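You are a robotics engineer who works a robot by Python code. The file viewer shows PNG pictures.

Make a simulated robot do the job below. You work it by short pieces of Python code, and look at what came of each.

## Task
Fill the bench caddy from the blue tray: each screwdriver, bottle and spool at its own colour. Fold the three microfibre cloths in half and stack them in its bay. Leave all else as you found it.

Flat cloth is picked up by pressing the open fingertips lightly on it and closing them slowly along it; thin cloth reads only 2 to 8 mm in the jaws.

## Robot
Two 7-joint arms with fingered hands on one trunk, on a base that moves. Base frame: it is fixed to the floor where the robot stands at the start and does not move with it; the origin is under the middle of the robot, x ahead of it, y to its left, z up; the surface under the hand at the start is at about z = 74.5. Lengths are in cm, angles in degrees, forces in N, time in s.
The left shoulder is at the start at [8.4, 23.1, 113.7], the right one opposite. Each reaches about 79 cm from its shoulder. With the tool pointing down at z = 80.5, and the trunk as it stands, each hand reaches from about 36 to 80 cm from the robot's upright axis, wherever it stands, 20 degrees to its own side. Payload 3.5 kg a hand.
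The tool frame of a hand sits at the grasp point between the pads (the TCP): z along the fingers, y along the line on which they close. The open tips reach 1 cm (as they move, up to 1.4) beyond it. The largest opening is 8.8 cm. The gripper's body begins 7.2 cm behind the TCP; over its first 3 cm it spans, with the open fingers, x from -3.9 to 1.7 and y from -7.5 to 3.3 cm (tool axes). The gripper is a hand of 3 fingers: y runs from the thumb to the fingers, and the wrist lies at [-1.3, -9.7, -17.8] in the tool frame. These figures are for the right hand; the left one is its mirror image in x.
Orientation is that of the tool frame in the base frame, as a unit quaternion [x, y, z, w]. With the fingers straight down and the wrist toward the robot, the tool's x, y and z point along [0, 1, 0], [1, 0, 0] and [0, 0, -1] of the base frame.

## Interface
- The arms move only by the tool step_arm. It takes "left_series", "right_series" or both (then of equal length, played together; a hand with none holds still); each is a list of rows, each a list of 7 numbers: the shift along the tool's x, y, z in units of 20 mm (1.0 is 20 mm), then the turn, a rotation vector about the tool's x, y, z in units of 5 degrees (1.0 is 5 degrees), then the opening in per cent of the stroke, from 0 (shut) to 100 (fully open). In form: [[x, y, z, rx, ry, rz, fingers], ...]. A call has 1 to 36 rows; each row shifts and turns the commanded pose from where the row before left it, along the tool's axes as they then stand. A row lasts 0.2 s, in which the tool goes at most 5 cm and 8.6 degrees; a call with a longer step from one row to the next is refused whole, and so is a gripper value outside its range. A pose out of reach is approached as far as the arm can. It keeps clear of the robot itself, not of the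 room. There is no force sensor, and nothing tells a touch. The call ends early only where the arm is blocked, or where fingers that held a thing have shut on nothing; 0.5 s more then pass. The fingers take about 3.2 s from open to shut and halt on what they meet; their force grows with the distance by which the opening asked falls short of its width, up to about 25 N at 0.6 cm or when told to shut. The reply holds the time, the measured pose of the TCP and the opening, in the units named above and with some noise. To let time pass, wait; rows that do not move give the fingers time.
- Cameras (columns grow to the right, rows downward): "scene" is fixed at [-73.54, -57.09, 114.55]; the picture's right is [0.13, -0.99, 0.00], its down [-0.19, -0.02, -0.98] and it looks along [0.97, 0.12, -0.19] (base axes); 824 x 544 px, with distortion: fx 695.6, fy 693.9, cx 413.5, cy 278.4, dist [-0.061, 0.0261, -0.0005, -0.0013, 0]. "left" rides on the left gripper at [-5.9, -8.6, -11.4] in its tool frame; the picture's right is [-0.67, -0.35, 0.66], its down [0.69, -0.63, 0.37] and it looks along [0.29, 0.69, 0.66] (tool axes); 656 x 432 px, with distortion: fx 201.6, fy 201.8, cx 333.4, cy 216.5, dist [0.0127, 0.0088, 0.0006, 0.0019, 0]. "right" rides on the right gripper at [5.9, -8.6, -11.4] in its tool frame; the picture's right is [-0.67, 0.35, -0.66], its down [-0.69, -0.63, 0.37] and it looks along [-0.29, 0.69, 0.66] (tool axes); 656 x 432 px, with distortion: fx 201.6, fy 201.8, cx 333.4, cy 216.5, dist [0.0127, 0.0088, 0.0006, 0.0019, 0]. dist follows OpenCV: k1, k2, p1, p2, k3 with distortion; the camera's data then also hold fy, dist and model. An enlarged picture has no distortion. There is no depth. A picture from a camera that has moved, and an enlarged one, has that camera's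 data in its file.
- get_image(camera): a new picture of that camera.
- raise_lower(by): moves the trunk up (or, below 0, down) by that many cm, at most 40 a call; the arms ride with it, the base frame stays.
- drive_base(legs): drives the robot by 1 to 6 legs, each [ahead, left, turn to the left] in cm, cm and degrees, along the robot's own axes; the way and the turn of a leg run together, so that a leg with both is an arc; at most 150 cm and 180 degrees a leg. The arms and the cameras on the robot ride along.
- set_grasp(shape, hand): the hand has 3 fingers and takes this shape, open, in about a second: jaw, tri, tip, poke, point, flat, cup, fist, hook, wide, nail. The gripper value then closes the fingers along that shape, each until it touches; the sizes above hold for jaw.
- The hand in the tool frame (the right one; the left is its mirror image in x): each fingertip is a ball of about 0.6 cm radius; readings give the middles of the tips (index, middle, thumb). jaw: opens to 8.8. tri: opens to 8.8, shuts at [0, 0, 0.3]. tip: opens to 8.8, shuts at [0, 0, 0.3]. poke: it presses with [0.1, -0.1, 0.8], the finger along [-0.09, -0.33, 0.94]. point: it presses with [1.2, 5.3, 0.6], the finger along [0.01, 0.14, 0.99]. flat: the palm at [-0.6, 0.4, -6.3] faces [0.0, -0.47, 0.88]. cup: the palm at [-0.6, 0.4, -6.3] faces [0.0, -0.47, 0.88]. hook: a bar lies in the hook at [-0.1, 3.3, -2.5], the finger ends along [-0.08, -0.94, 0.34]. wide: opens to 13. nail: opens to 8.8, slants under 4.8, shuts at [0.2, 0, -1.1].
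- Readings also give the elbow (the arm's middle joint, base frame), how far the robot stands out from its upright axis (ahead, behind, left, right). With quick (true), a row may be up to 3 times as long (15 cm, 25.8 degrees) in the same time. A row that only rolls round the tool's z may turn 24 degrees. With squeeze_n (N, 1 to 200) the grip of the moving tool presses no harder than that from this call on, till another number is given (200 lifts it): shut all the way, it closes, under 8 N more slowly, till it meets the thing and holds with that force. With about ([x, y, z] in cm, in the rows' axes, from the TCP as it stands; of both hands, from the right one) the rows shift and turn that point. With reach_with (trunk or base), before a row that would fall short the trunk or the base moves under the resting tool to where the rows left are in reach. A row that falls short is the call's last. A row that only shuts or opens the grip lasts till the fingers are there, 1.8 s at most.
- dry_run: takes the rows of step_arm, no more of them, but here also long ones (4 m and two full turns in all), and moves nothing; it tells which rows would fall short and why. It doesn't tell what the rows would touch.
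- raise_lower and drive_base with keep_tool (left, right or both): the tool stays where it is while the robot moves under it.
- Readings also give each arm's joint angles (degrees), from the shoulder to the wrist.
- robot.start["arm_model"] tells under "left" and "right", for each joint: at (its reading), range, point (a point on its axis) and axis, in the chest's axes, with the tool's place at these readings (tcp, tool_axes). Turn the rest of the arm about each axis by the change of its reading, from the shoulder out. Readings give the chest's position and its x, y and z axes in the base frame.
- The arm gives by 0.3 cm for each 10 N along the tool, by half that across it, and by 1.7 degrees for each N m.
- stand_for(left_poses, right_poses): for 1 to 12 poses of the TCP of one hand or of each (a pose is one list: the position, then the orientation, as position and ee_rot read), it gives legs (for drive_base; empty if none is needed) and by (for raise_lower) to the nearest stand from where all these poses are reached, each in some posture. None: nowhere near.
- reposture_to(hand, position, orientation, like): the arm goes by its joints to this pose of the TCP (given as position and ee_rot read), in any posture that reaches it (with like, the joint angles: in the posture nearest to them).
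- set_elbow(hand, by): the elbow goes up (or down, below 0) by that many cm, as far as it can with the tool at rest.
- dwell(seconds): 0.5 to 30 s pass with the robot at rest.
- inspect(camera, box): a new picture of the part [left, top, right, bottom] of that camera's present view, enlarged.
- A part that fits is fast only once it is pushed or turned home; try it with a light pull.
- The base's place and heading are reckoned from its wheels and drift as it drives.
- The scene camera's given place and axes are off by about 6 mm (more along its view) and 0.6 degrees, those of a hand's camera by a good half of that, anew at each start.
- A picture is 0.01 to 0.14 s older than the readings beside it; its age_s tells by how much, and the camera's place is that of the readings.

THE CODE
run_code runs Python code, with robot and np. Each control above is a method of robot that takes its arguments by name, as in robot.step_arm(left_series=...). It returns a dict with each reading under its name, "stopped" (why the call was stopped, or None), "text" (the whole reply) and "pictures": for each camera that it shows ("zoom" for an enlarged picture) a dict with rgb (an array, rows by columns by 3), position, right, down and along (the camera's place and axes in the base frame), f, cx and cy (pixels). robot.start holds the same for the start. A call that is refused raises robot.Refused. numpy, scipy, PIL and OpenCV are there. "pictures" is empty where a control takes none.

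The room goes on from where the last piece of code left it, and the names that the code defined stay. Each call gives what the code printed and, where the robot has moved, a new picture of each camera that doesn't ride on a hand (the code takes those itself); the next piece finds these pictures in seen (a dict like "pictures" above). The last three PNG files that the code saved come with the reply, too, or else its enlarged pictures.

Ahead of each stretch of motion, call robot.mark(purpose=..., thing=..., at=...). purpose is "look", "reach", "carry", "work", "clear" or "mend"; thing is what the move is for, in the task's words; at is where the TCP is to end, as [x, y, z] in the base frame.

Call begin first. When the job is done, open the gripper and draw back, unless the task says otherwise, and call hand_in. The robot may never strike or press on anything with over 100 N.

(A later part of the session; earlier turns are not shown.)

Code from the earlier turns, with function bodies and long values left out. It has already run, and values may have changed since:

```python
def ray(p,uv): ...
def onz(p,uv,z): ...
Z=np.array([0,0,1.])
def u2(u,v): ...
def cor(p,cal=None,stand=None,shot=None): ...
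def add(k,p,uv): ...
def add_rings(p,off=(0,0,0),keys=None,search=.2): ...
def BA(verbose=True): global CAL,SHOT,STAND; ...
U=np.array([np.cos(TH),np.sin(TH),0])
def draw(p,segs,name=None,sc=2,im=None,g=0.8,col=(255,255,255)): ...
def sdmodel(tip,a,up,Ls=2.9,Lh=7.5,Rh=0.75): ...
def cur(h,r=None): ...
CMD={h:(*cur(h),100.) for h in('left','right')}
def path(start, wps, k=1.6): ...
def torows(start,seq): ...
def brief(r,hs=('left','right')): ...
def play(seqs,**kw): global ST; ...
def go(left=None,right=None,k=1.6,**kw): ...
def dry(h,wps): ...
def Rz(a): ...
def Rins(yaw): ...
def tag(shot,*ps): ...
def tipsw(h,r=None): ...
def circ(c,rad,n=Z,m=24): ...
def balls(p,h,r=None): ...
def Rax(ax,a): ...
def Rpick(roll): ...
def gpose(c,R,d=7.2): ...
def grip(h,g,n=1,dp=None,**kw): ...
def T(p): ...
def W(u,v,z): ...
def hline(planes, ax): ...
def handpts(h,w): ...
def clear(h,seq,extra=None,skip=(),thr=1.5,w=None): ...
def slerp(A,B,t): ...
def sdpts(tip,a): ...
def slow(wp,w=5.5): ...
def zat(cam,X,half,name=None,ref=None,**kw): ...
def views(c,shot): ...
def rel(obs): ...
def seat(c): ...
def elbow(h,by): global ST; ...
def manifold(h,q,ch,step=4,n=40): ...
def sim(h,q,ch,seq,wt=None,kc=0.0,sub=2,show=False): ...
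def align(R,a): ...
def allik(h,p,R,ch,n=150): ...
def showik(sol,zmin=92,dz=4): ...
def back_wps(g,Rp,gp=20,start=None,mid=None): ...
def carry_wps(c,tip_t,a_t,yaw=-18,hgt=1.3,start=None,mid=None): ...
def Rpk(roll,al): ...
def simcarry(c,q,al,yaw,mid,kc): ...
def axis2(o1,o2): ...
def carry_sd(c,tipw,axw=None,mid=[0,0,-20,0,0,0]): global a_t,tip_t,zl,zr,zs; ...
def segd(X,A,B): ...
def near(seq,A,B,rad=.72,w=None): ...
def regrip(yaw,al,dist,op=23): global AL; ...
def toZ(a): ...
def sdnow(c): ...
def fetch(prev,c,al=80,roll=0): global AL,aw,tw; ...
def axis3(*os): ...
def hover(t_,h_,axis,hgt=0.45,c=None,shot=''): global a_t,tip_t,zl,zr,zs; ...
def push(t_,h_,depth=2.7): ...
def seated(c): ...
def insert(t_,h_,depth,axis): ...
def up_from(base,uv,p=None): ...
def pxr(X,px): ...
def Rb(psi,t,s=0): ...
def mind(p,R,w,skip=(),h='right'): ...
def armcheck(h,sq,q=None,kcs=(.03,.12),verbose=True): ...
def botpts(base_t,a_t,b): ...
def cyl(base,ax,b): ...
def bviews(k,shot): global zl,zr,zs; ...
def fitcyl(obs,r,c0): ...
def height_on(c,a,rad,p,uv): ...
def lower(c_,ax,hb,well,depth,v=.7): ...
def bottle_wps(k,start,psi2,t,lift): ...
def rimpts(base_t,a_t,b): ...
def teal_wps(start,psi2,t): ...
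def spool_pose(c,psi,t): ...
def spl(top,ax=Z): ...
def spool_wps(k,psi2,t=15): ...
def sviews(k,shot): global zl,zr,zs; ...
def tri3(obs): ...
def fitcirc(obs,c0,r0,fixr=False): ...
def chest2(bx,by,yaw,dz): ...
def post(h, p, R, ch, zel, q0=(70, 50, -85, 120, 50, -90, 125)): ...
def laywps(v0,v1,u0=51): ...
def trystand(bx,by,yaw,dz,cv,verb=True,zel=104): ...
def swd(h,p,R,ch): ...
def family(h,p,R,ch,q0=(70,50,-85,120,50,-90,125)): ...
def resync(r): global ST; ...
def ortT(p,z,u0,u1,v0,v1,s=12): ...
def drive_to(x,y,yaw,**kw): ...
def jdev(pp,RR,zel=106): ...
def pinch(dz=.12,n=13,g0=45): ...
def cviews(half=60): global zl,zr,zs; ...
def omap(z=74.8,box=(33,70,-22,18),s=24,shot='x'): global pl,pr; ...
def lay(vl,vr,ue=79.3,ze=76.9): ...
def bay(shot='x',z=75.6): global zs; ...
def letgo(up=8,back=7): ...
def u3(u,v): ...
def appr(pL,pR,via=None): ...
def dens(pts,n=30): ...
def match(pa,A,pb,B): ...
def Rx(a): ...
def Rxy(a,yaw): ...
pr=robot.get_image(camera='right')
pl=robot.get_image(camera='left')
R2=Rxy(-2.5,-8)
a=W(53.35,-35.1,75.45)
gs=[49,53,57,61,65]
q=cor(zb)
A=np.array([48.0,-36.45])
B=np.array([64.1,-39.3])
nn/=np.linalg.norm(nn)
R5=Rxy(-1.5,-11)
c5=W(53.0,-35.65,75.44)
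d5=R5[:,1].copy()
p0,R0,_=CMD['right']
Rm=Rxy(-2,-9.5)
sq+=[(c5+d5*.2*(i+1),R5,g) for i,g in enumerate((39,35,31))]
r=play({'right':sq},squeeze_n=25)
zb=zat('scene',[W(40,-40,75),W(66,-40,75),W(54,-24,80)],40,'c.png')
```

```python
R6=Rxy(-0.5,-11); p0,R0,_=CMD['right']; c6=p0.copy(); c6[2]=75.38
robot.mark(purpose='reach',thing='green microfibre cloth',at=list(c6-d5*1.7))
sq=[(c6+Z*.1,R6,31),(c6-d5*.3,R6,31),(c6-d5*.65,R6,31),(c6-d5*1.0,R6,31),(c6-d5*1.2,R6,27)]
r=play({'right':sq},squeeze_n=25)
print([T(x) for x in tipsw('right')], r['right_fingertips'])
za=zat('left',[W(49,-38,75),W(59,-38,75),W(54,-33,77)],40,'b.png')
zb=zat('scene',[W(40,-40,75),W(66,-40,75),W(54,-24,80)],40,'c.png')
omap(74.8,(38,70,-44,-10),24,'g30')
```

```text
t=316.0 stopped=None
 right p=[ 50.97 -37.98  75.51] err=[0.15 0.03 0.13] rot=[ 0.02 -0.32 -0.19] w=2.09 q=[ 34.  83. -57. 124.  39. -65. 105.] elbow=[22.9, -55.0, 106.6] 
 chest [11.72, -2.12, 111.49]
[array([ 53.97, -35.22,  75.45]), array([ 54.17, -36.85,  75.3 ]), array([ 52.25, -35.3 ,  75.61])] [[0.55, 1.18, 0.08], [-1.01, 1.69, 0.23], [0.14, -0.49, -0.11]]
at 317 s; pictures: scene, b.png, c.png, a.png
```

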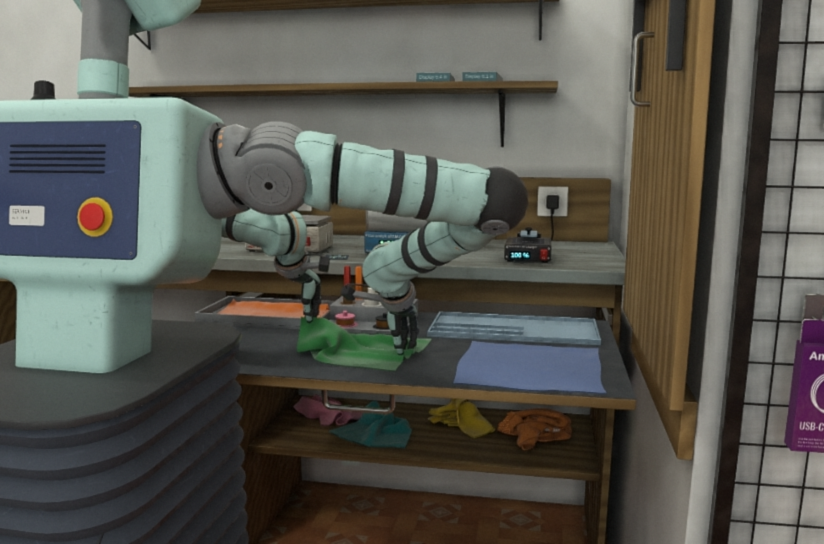

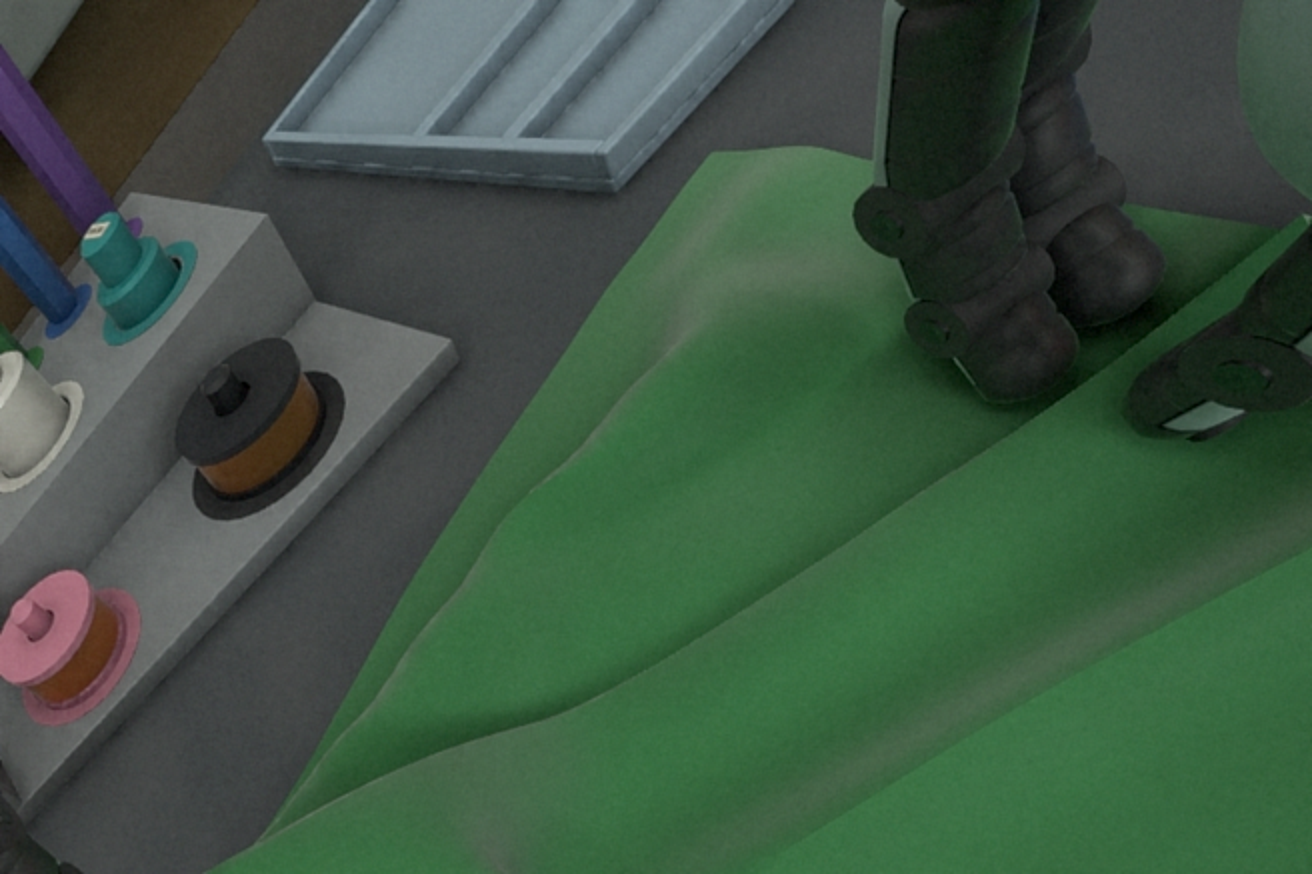

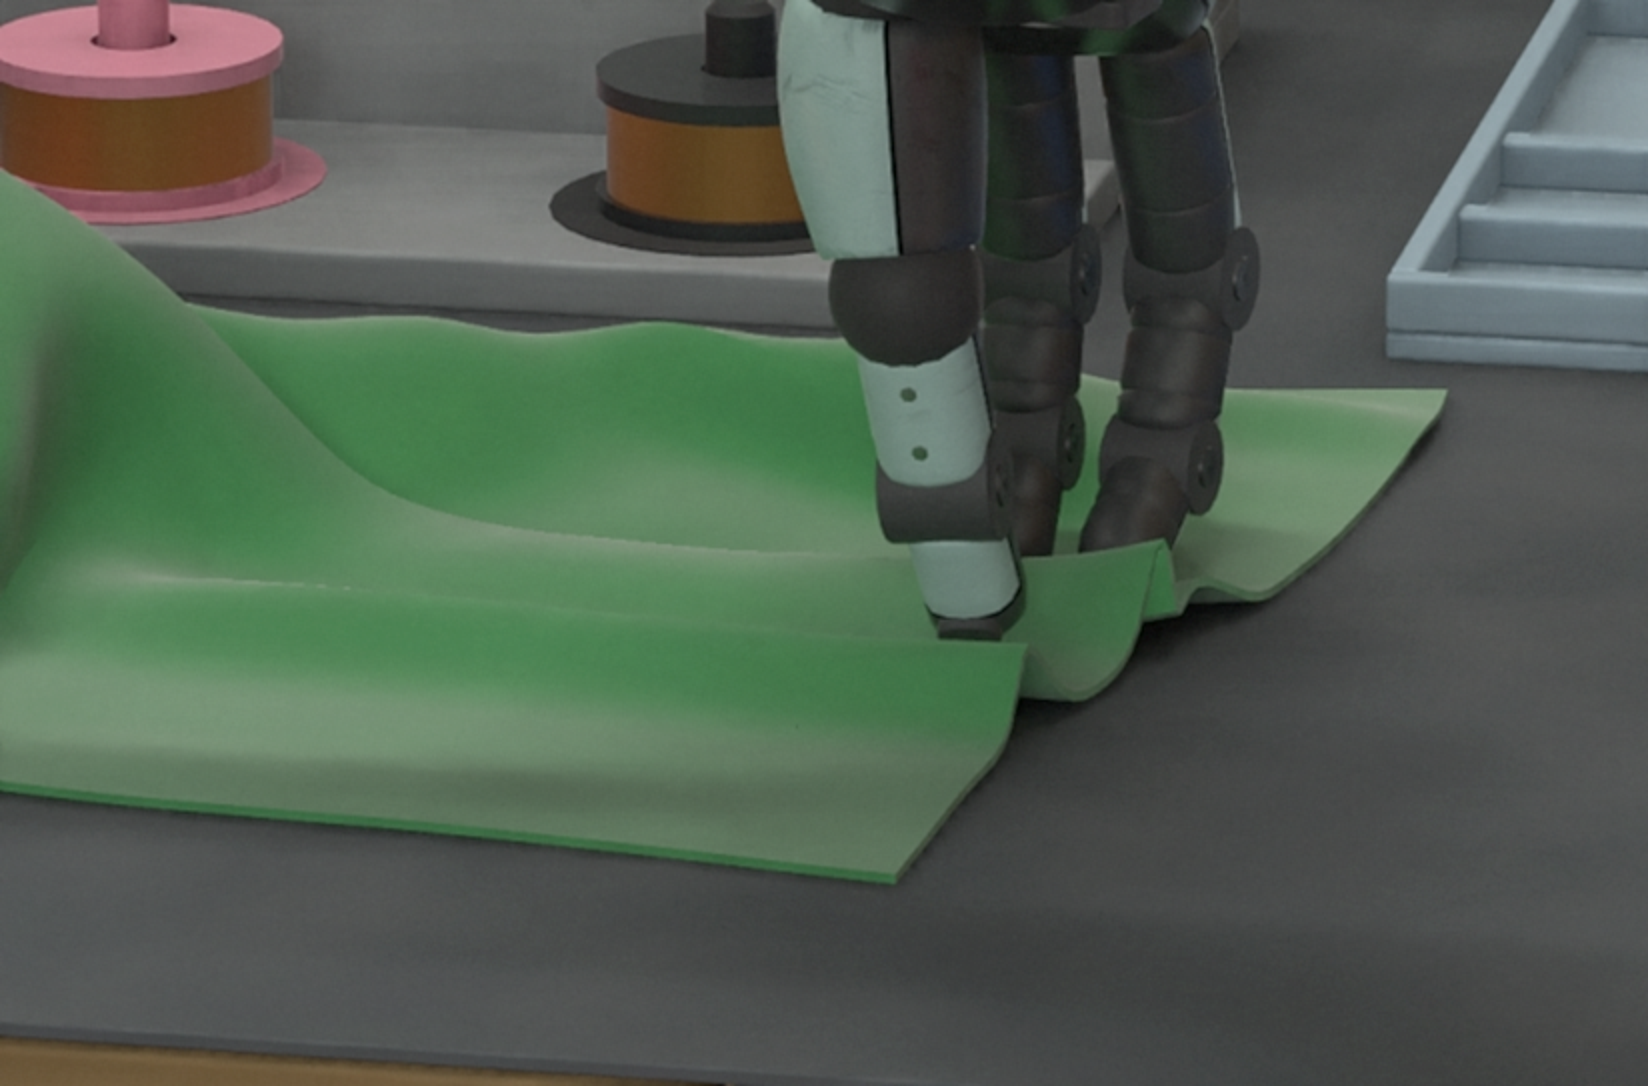

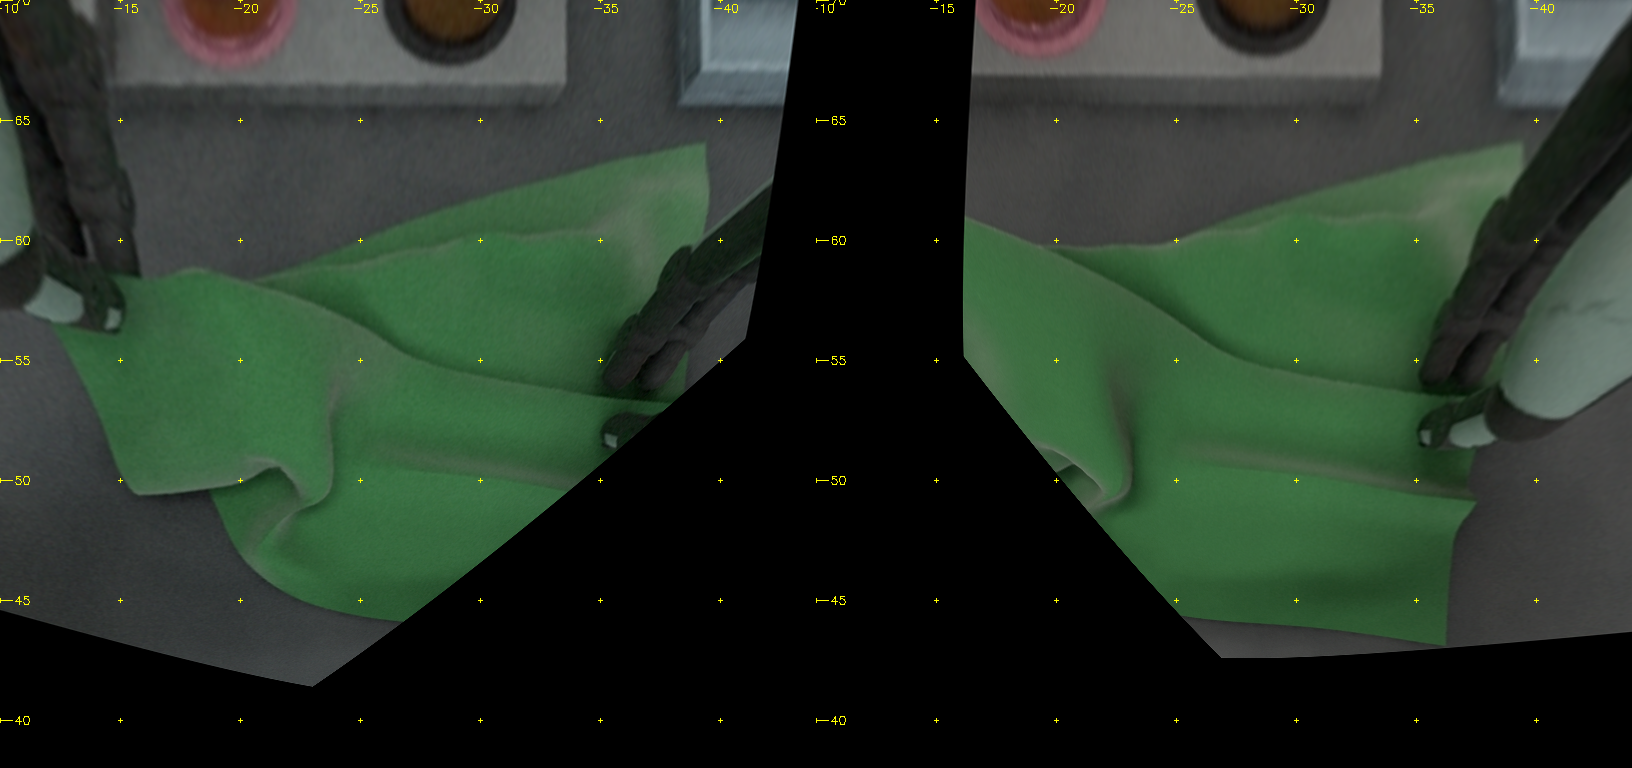

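```python
R7=Rxy(-6,-8); a=W(49.7,-35.25,75.78); b=W(45.8,-34.7,75.78)
robot.mark(purpose='mend',thing='green microfibre cloth',at=list(b))
p0,R0,_=CMD['right']
s0=[(p0+Z*.35,R0,33),(p0+Z*1.0,R0,39)]
s1=path(s0[-1],[(p0*.7+a*.3+Z*2.1,Rxy(-3,-10),58),(a+Z*1.5,R7,88),(a+Z*.3,R7,90,.5)],k=1.0)
s2=[(a+Z*.1,R7,90),(a,R7,90)]+[(a+(b-a)*t,R7,90) for t in (.08,.2,.34,.48,.62,.76,.9,1.)]
sq=s0+s1+s2
print(len(sq)); 
print(robot.dry_run(right_series=torows(CMD['right'],sq))['text'][:400])
r=play({'right':sq},squeeze_n=25)
print([T(x) for x in tipsw('right')], r['right_fingertips'])
za=zat('left',[W(47,-38,75),W(62,-38,75),W(54,-30,77)],40,'b.png')
zb=zat('scene',[W(38,-40,75),W(66,-40,75),W(54,-24,80)],40,'c.png')
omap(74.8,(35,70,-44,-10),24,'g31')
```

```text
24
every row is in reach
right fingertips at the last pose, as now bent (base frame): [[45.6, -36.5, 75.6], [45.6, -37.9, 75.6], [43.2, -36.6, 75.4]]
t=321.9 stopped=None
 right p=[ 44.2  -36.75  75.85] err=[0.09 0.07 0.07] rot=[-0.16  0.07 -0.03] w=8.01 q=[ 20.  88. -55. 137.  20. -68. 117.] elbow=[18.8, -55.9, 107.9] 
 chest [11.69, -2.11, 111.5]
[array([ 50.39, -34.82,  75.95]), array([ 50.33, -36.31,  75.95]), array([ 41.09, -33.9 ,  75.19])] [[0.43, 4.47, 0.36], [-1.05, 4.62, 0.38], [0.05, -4.89, 0.15]]
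at 322 s; pictures: scene, b.png, c.png, a.png
```

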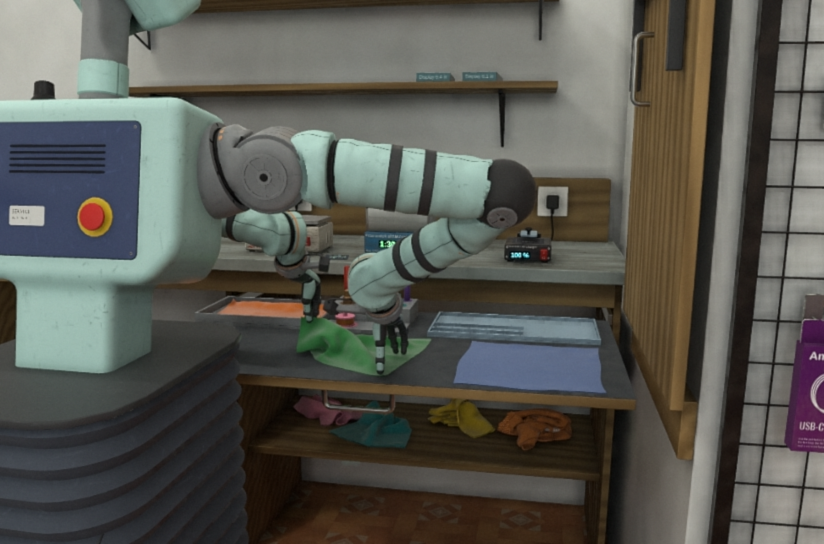

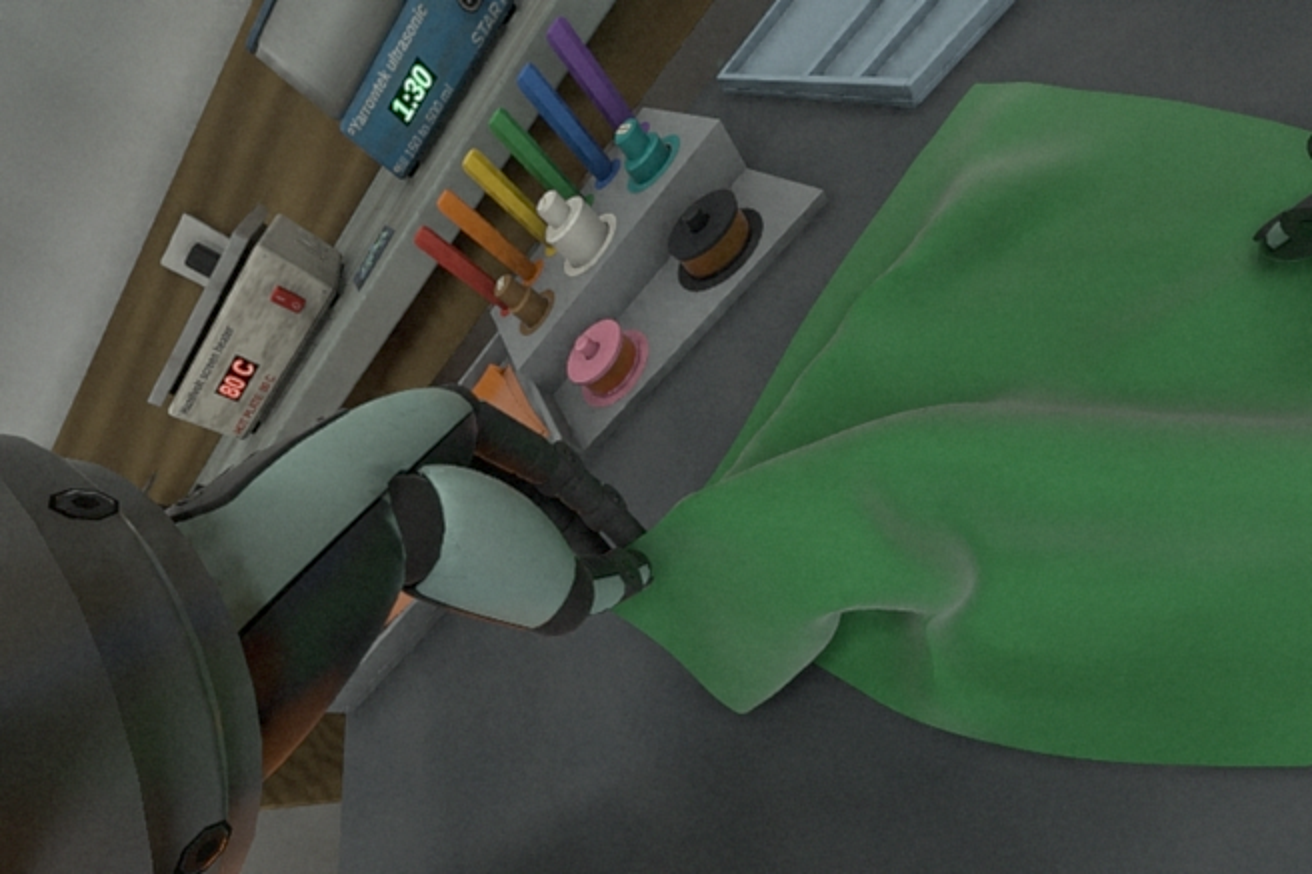

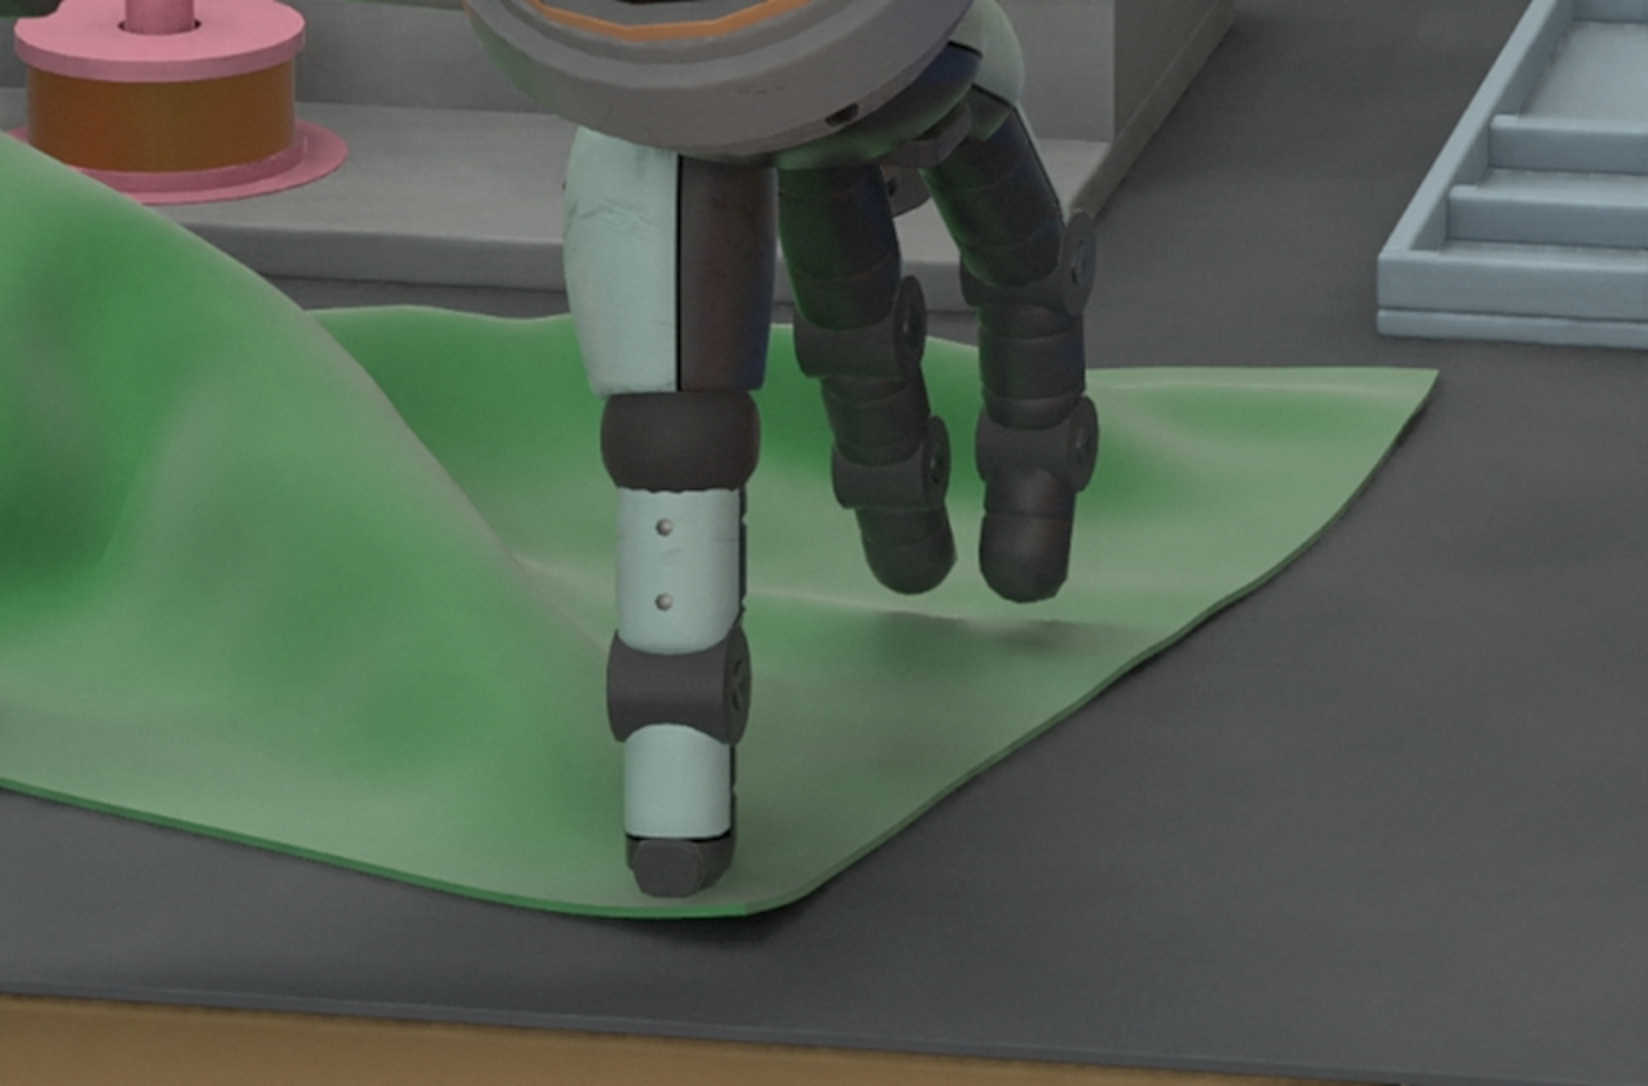

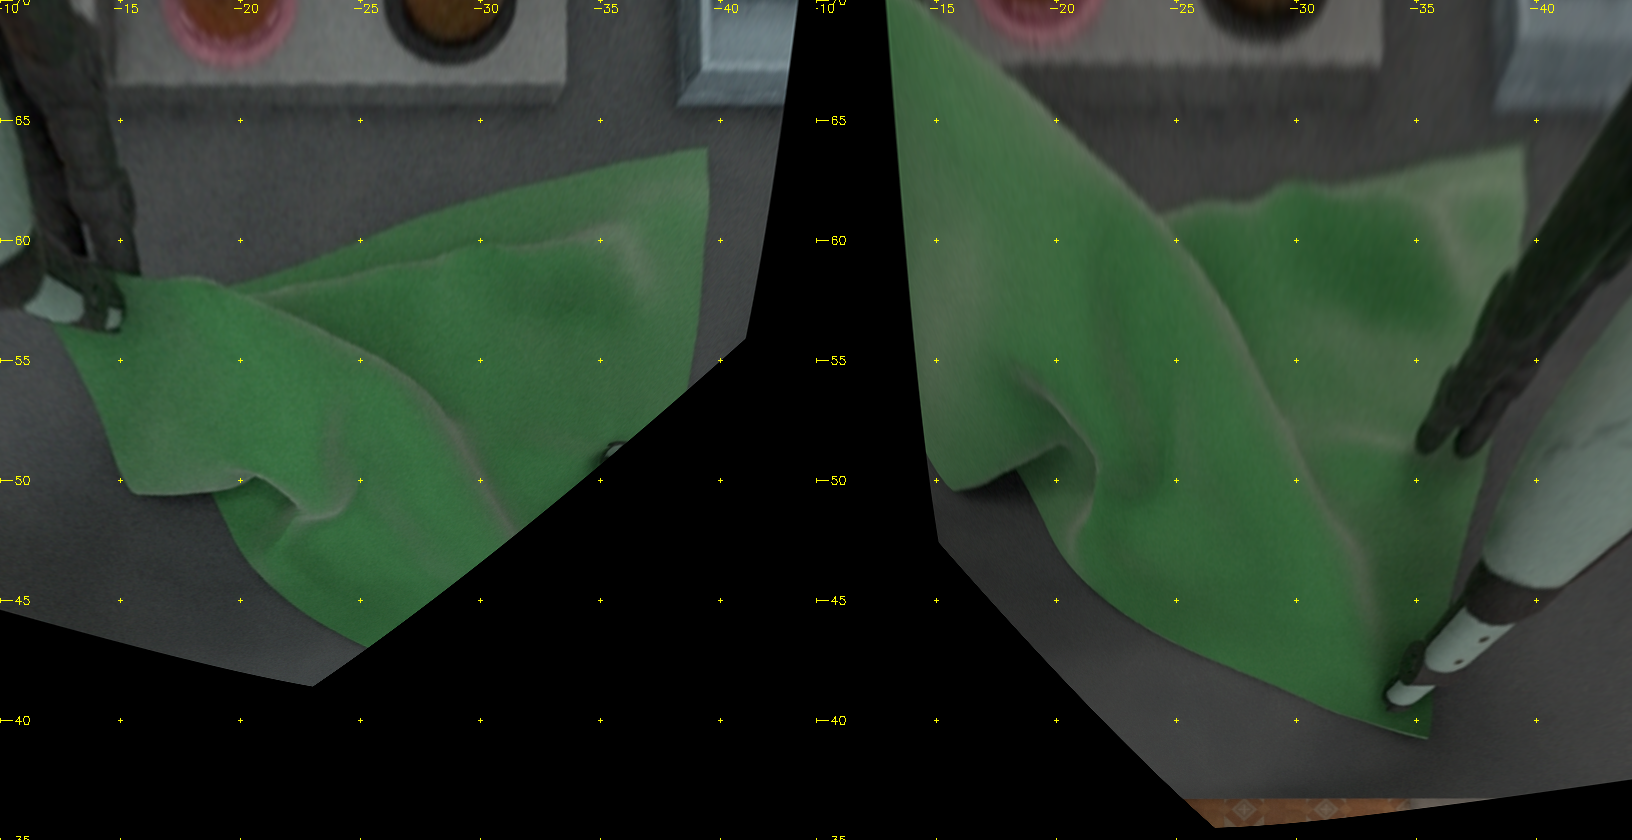

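```python
R8=Rxy(-1.7,-10); c8=W(52.35,-35.85,75.45)
robot.mark(purpose='reach',thing='green microfibre cloth',at=list(c8))
p0,R0,_=CMD['right']
s0=[(p0+Z*.4,R0,90)]
s1=path(s0[-1],[(p0+Z*1.7+U*.8,R0,88),(c8+Z*1.7-U*.8,R8,80,2.2),(c8+Z*.35,R8,79,.8)],k=1.0)
s2=[(c8+Z*.12,R8,79),(c8,R8,79)]+[(c8,R8,g) for g in (74,69,64,59,54,49,44,39)]
r=play({'right':s0+s1+s2},squeeze_n=25)
print([T(x) for x in tipsw('right')], r['right_fingertips'])
za=zat('left',[W(49,-38,75),W(59,-38,75),W(54,-33,77)],40,'b.png')
zb=zat('scene',[W(38,-40,75),W(66,-40,75),W(54,-24,80)],40,'c.png')
omap(74.8,(35,70,-44,-10),24,'g32')
```

```text
STOPPED time: 327.2
left_position: [52.63, -19.53, 80.51]
left_ee_rot: [0.725, 0.689, 0.001, -0.002]
left_width: 0.71
left_shape: jaw
left_fingertips: [[-0.46, 0.93, 0.25], [0.94, 0.99, 0.2], [-0.13, -0.31, 0.09]]
left_joint angles: [90.1, 3.2, -85.2, 83.2, 73.4, -105.2, 136.8]
left_elbow: [45.8, 10.3, 104.5]
right_position: [50.77, -38.27, 75.65]
right_ee_rot: [0.78, 0.626, 0.011, 0.012]
right_width: 5.66
right_shape: jaw
right_fingertips: [[0.43, 3.29, 0.32], [-0.86, 3.2, 0.27], [0.0, -3.81, 0.25]]
right_joint angles: [32.5, 84.1, -56.3, 124.8, 36.9, -63.5, 104.4]
right_elbow: [22.3, -55.2, 106.8]
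right joints allow a turn about the tool's z of: [40.0, -40.0]
trunk travel left (down, up): [-19.3, 26.1]
robot x, y, heading: [9.02, -1.89, -2.5]
stands out: [49.0, 26.0, 31.0, 60.0]
chest position: [11.76, -2.13, 111.43]
chest axes: [[0.9821, -0.0438, -0.1832], [0.0449, 0.999, 0.002], [0.1829, -0.0102, 0.9831]]
stopped in row 14 (right hand): the held thing left the tool; the commanded pose is now the measured one
t=327.2 stopped=stopped in row 14 (right hand): the held thing left the tool; the commanded pose is now the measured one
 right p=[ 50.77 -38.27  75.65] err=[0. 0. 0.] rot=[0. 0. 0.] w=5.66 q=[ 32.  84. -56. 125.  37. -64. 104.] elbow=[22.3, -55.2, 106.8] 
 chest [11.76, -2.13, 111.43]
[array([ 55.85, -35.97,  75.44]), array([ 55.54, -37.22,  75.48]), array([ 48.78, -35.18,  75.28])] [[0.43, 3.29, 0.32], [-0.86, 3.2, 0.27], [0.0, -3.81, 0.25]]
at 328 s; pictures: scene, b.png, c.png, a.png
```

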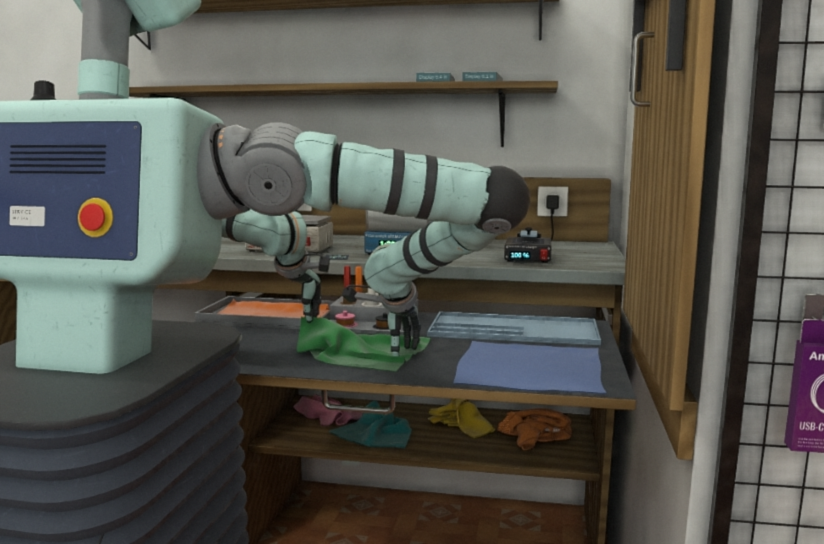

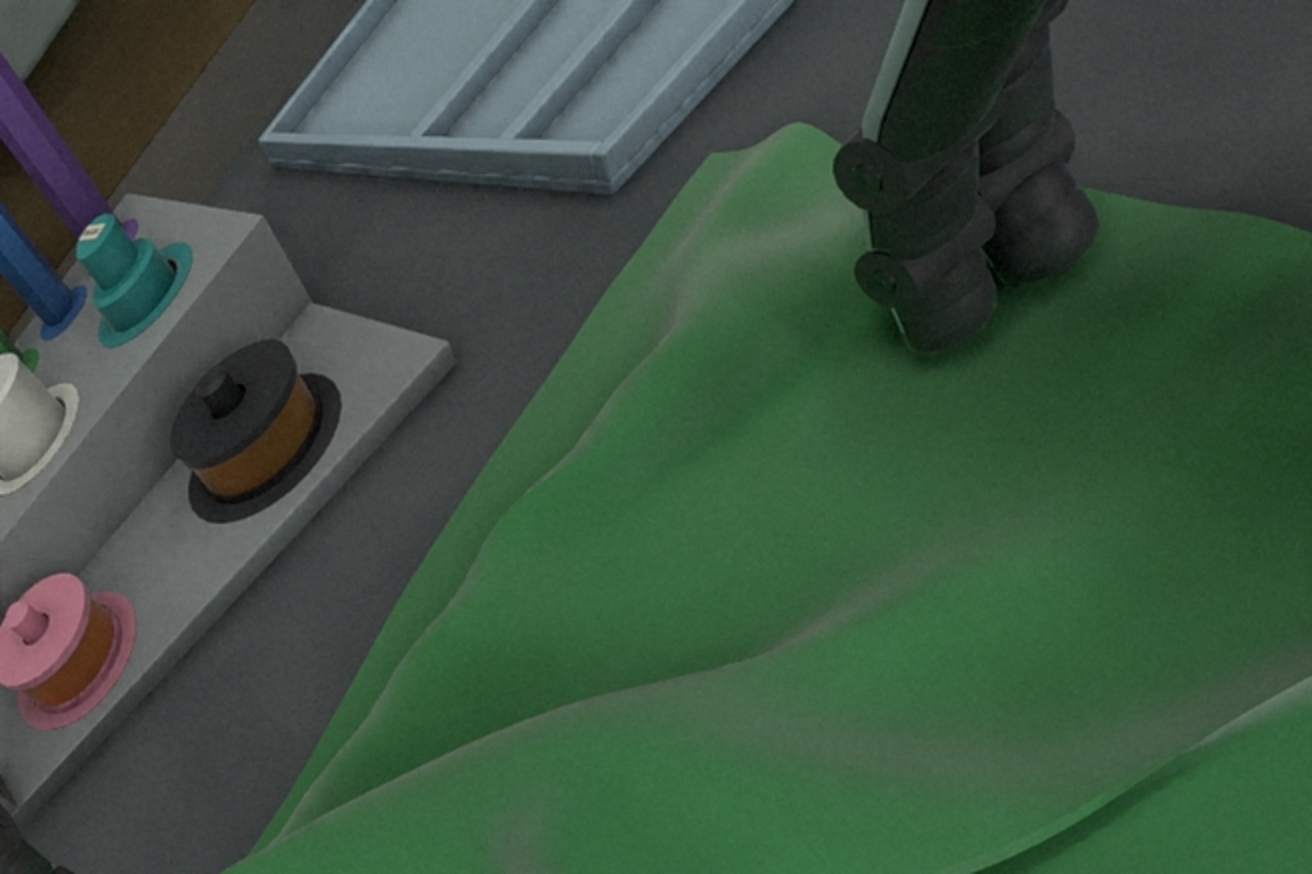

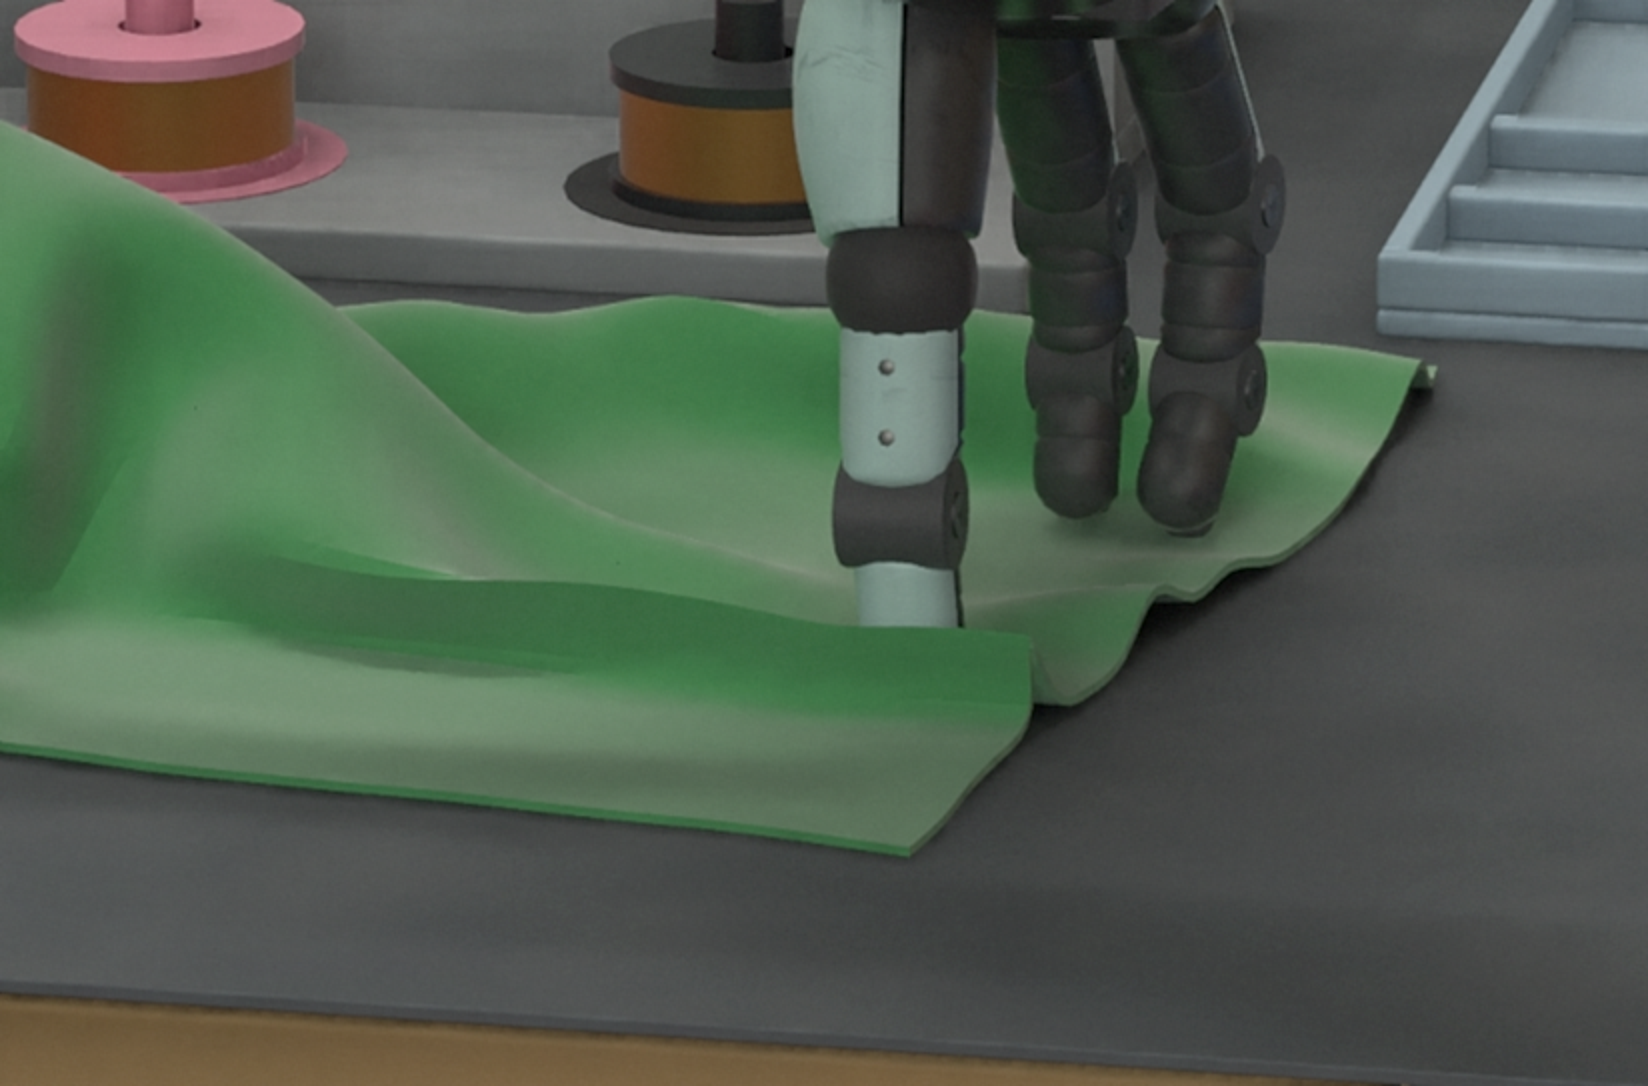

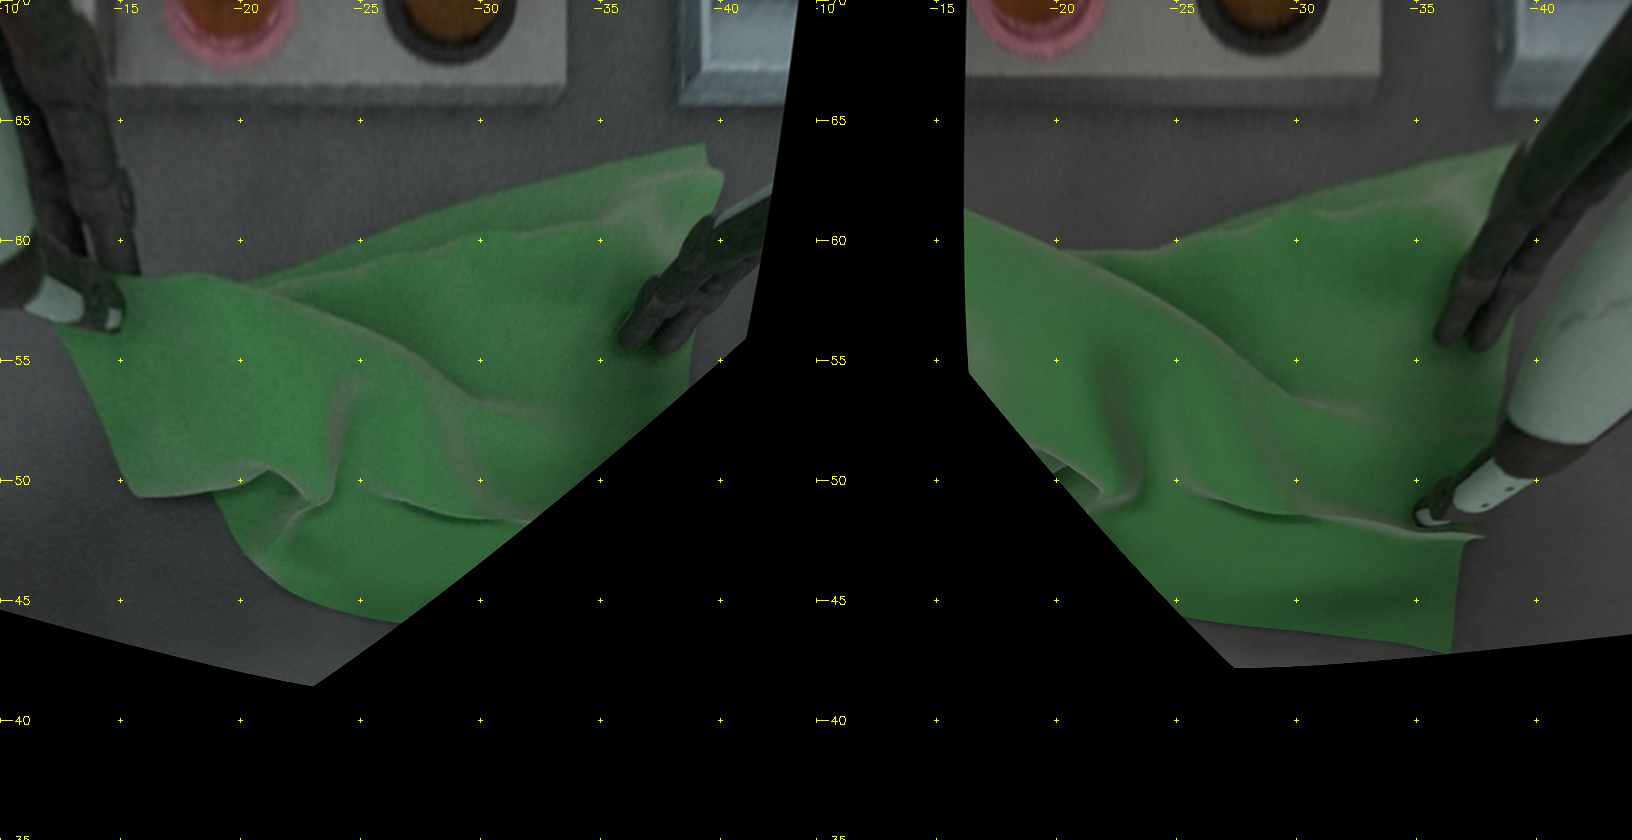

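```python
R9=Rxy(-1.0,-10); c9=CMD['right'][0].copy(); c9[2]=75.38
sq=[(c9+Z*.1,R9,64),(c9,R9,64)]+[(c9,R9,g) for g in (59,54,49,44,39)]
r=play({'right':sq},squeeze_n=25)
print([T(x) for x in tipsw('right')], r['right_fingertips'])
za=zat('left',[W(49,-38,75),W(59,-38,75),W(54,-33,77)],40,'b.png')
zb=zat('scene',[W(38,-40,75),W(66,-40,75),W(54,-24,80)],40,'c.png')
omap(74.8,(35,70,-44,-10),24,'g33')
```

```text
t=330.7 stopped=None
 right p=[ 50.67 -38.23  75.44] err=[-0.1   0.04  0.06] rot=[-0.18 -0.37  0.21] w=1.80 q=[ 33.  84. -56. 124.  37. -64. 104.] elbow=[22.4, -55.1, 106.7] 
 chest [11.69, -2.11, 111.44]
[array([ 53.66, -35.5 ,  75.27]), array([ 53.81, -36.91,  75.22]), array([ 52.23, -35.65,  75.46])] [[0.5, 1.17, 0.2], [-0.86, 1.55, 0.26], [0.11, -0.21, -0.03]]
at 331 s; pictures: scene, b.png, c.png, a.png
```

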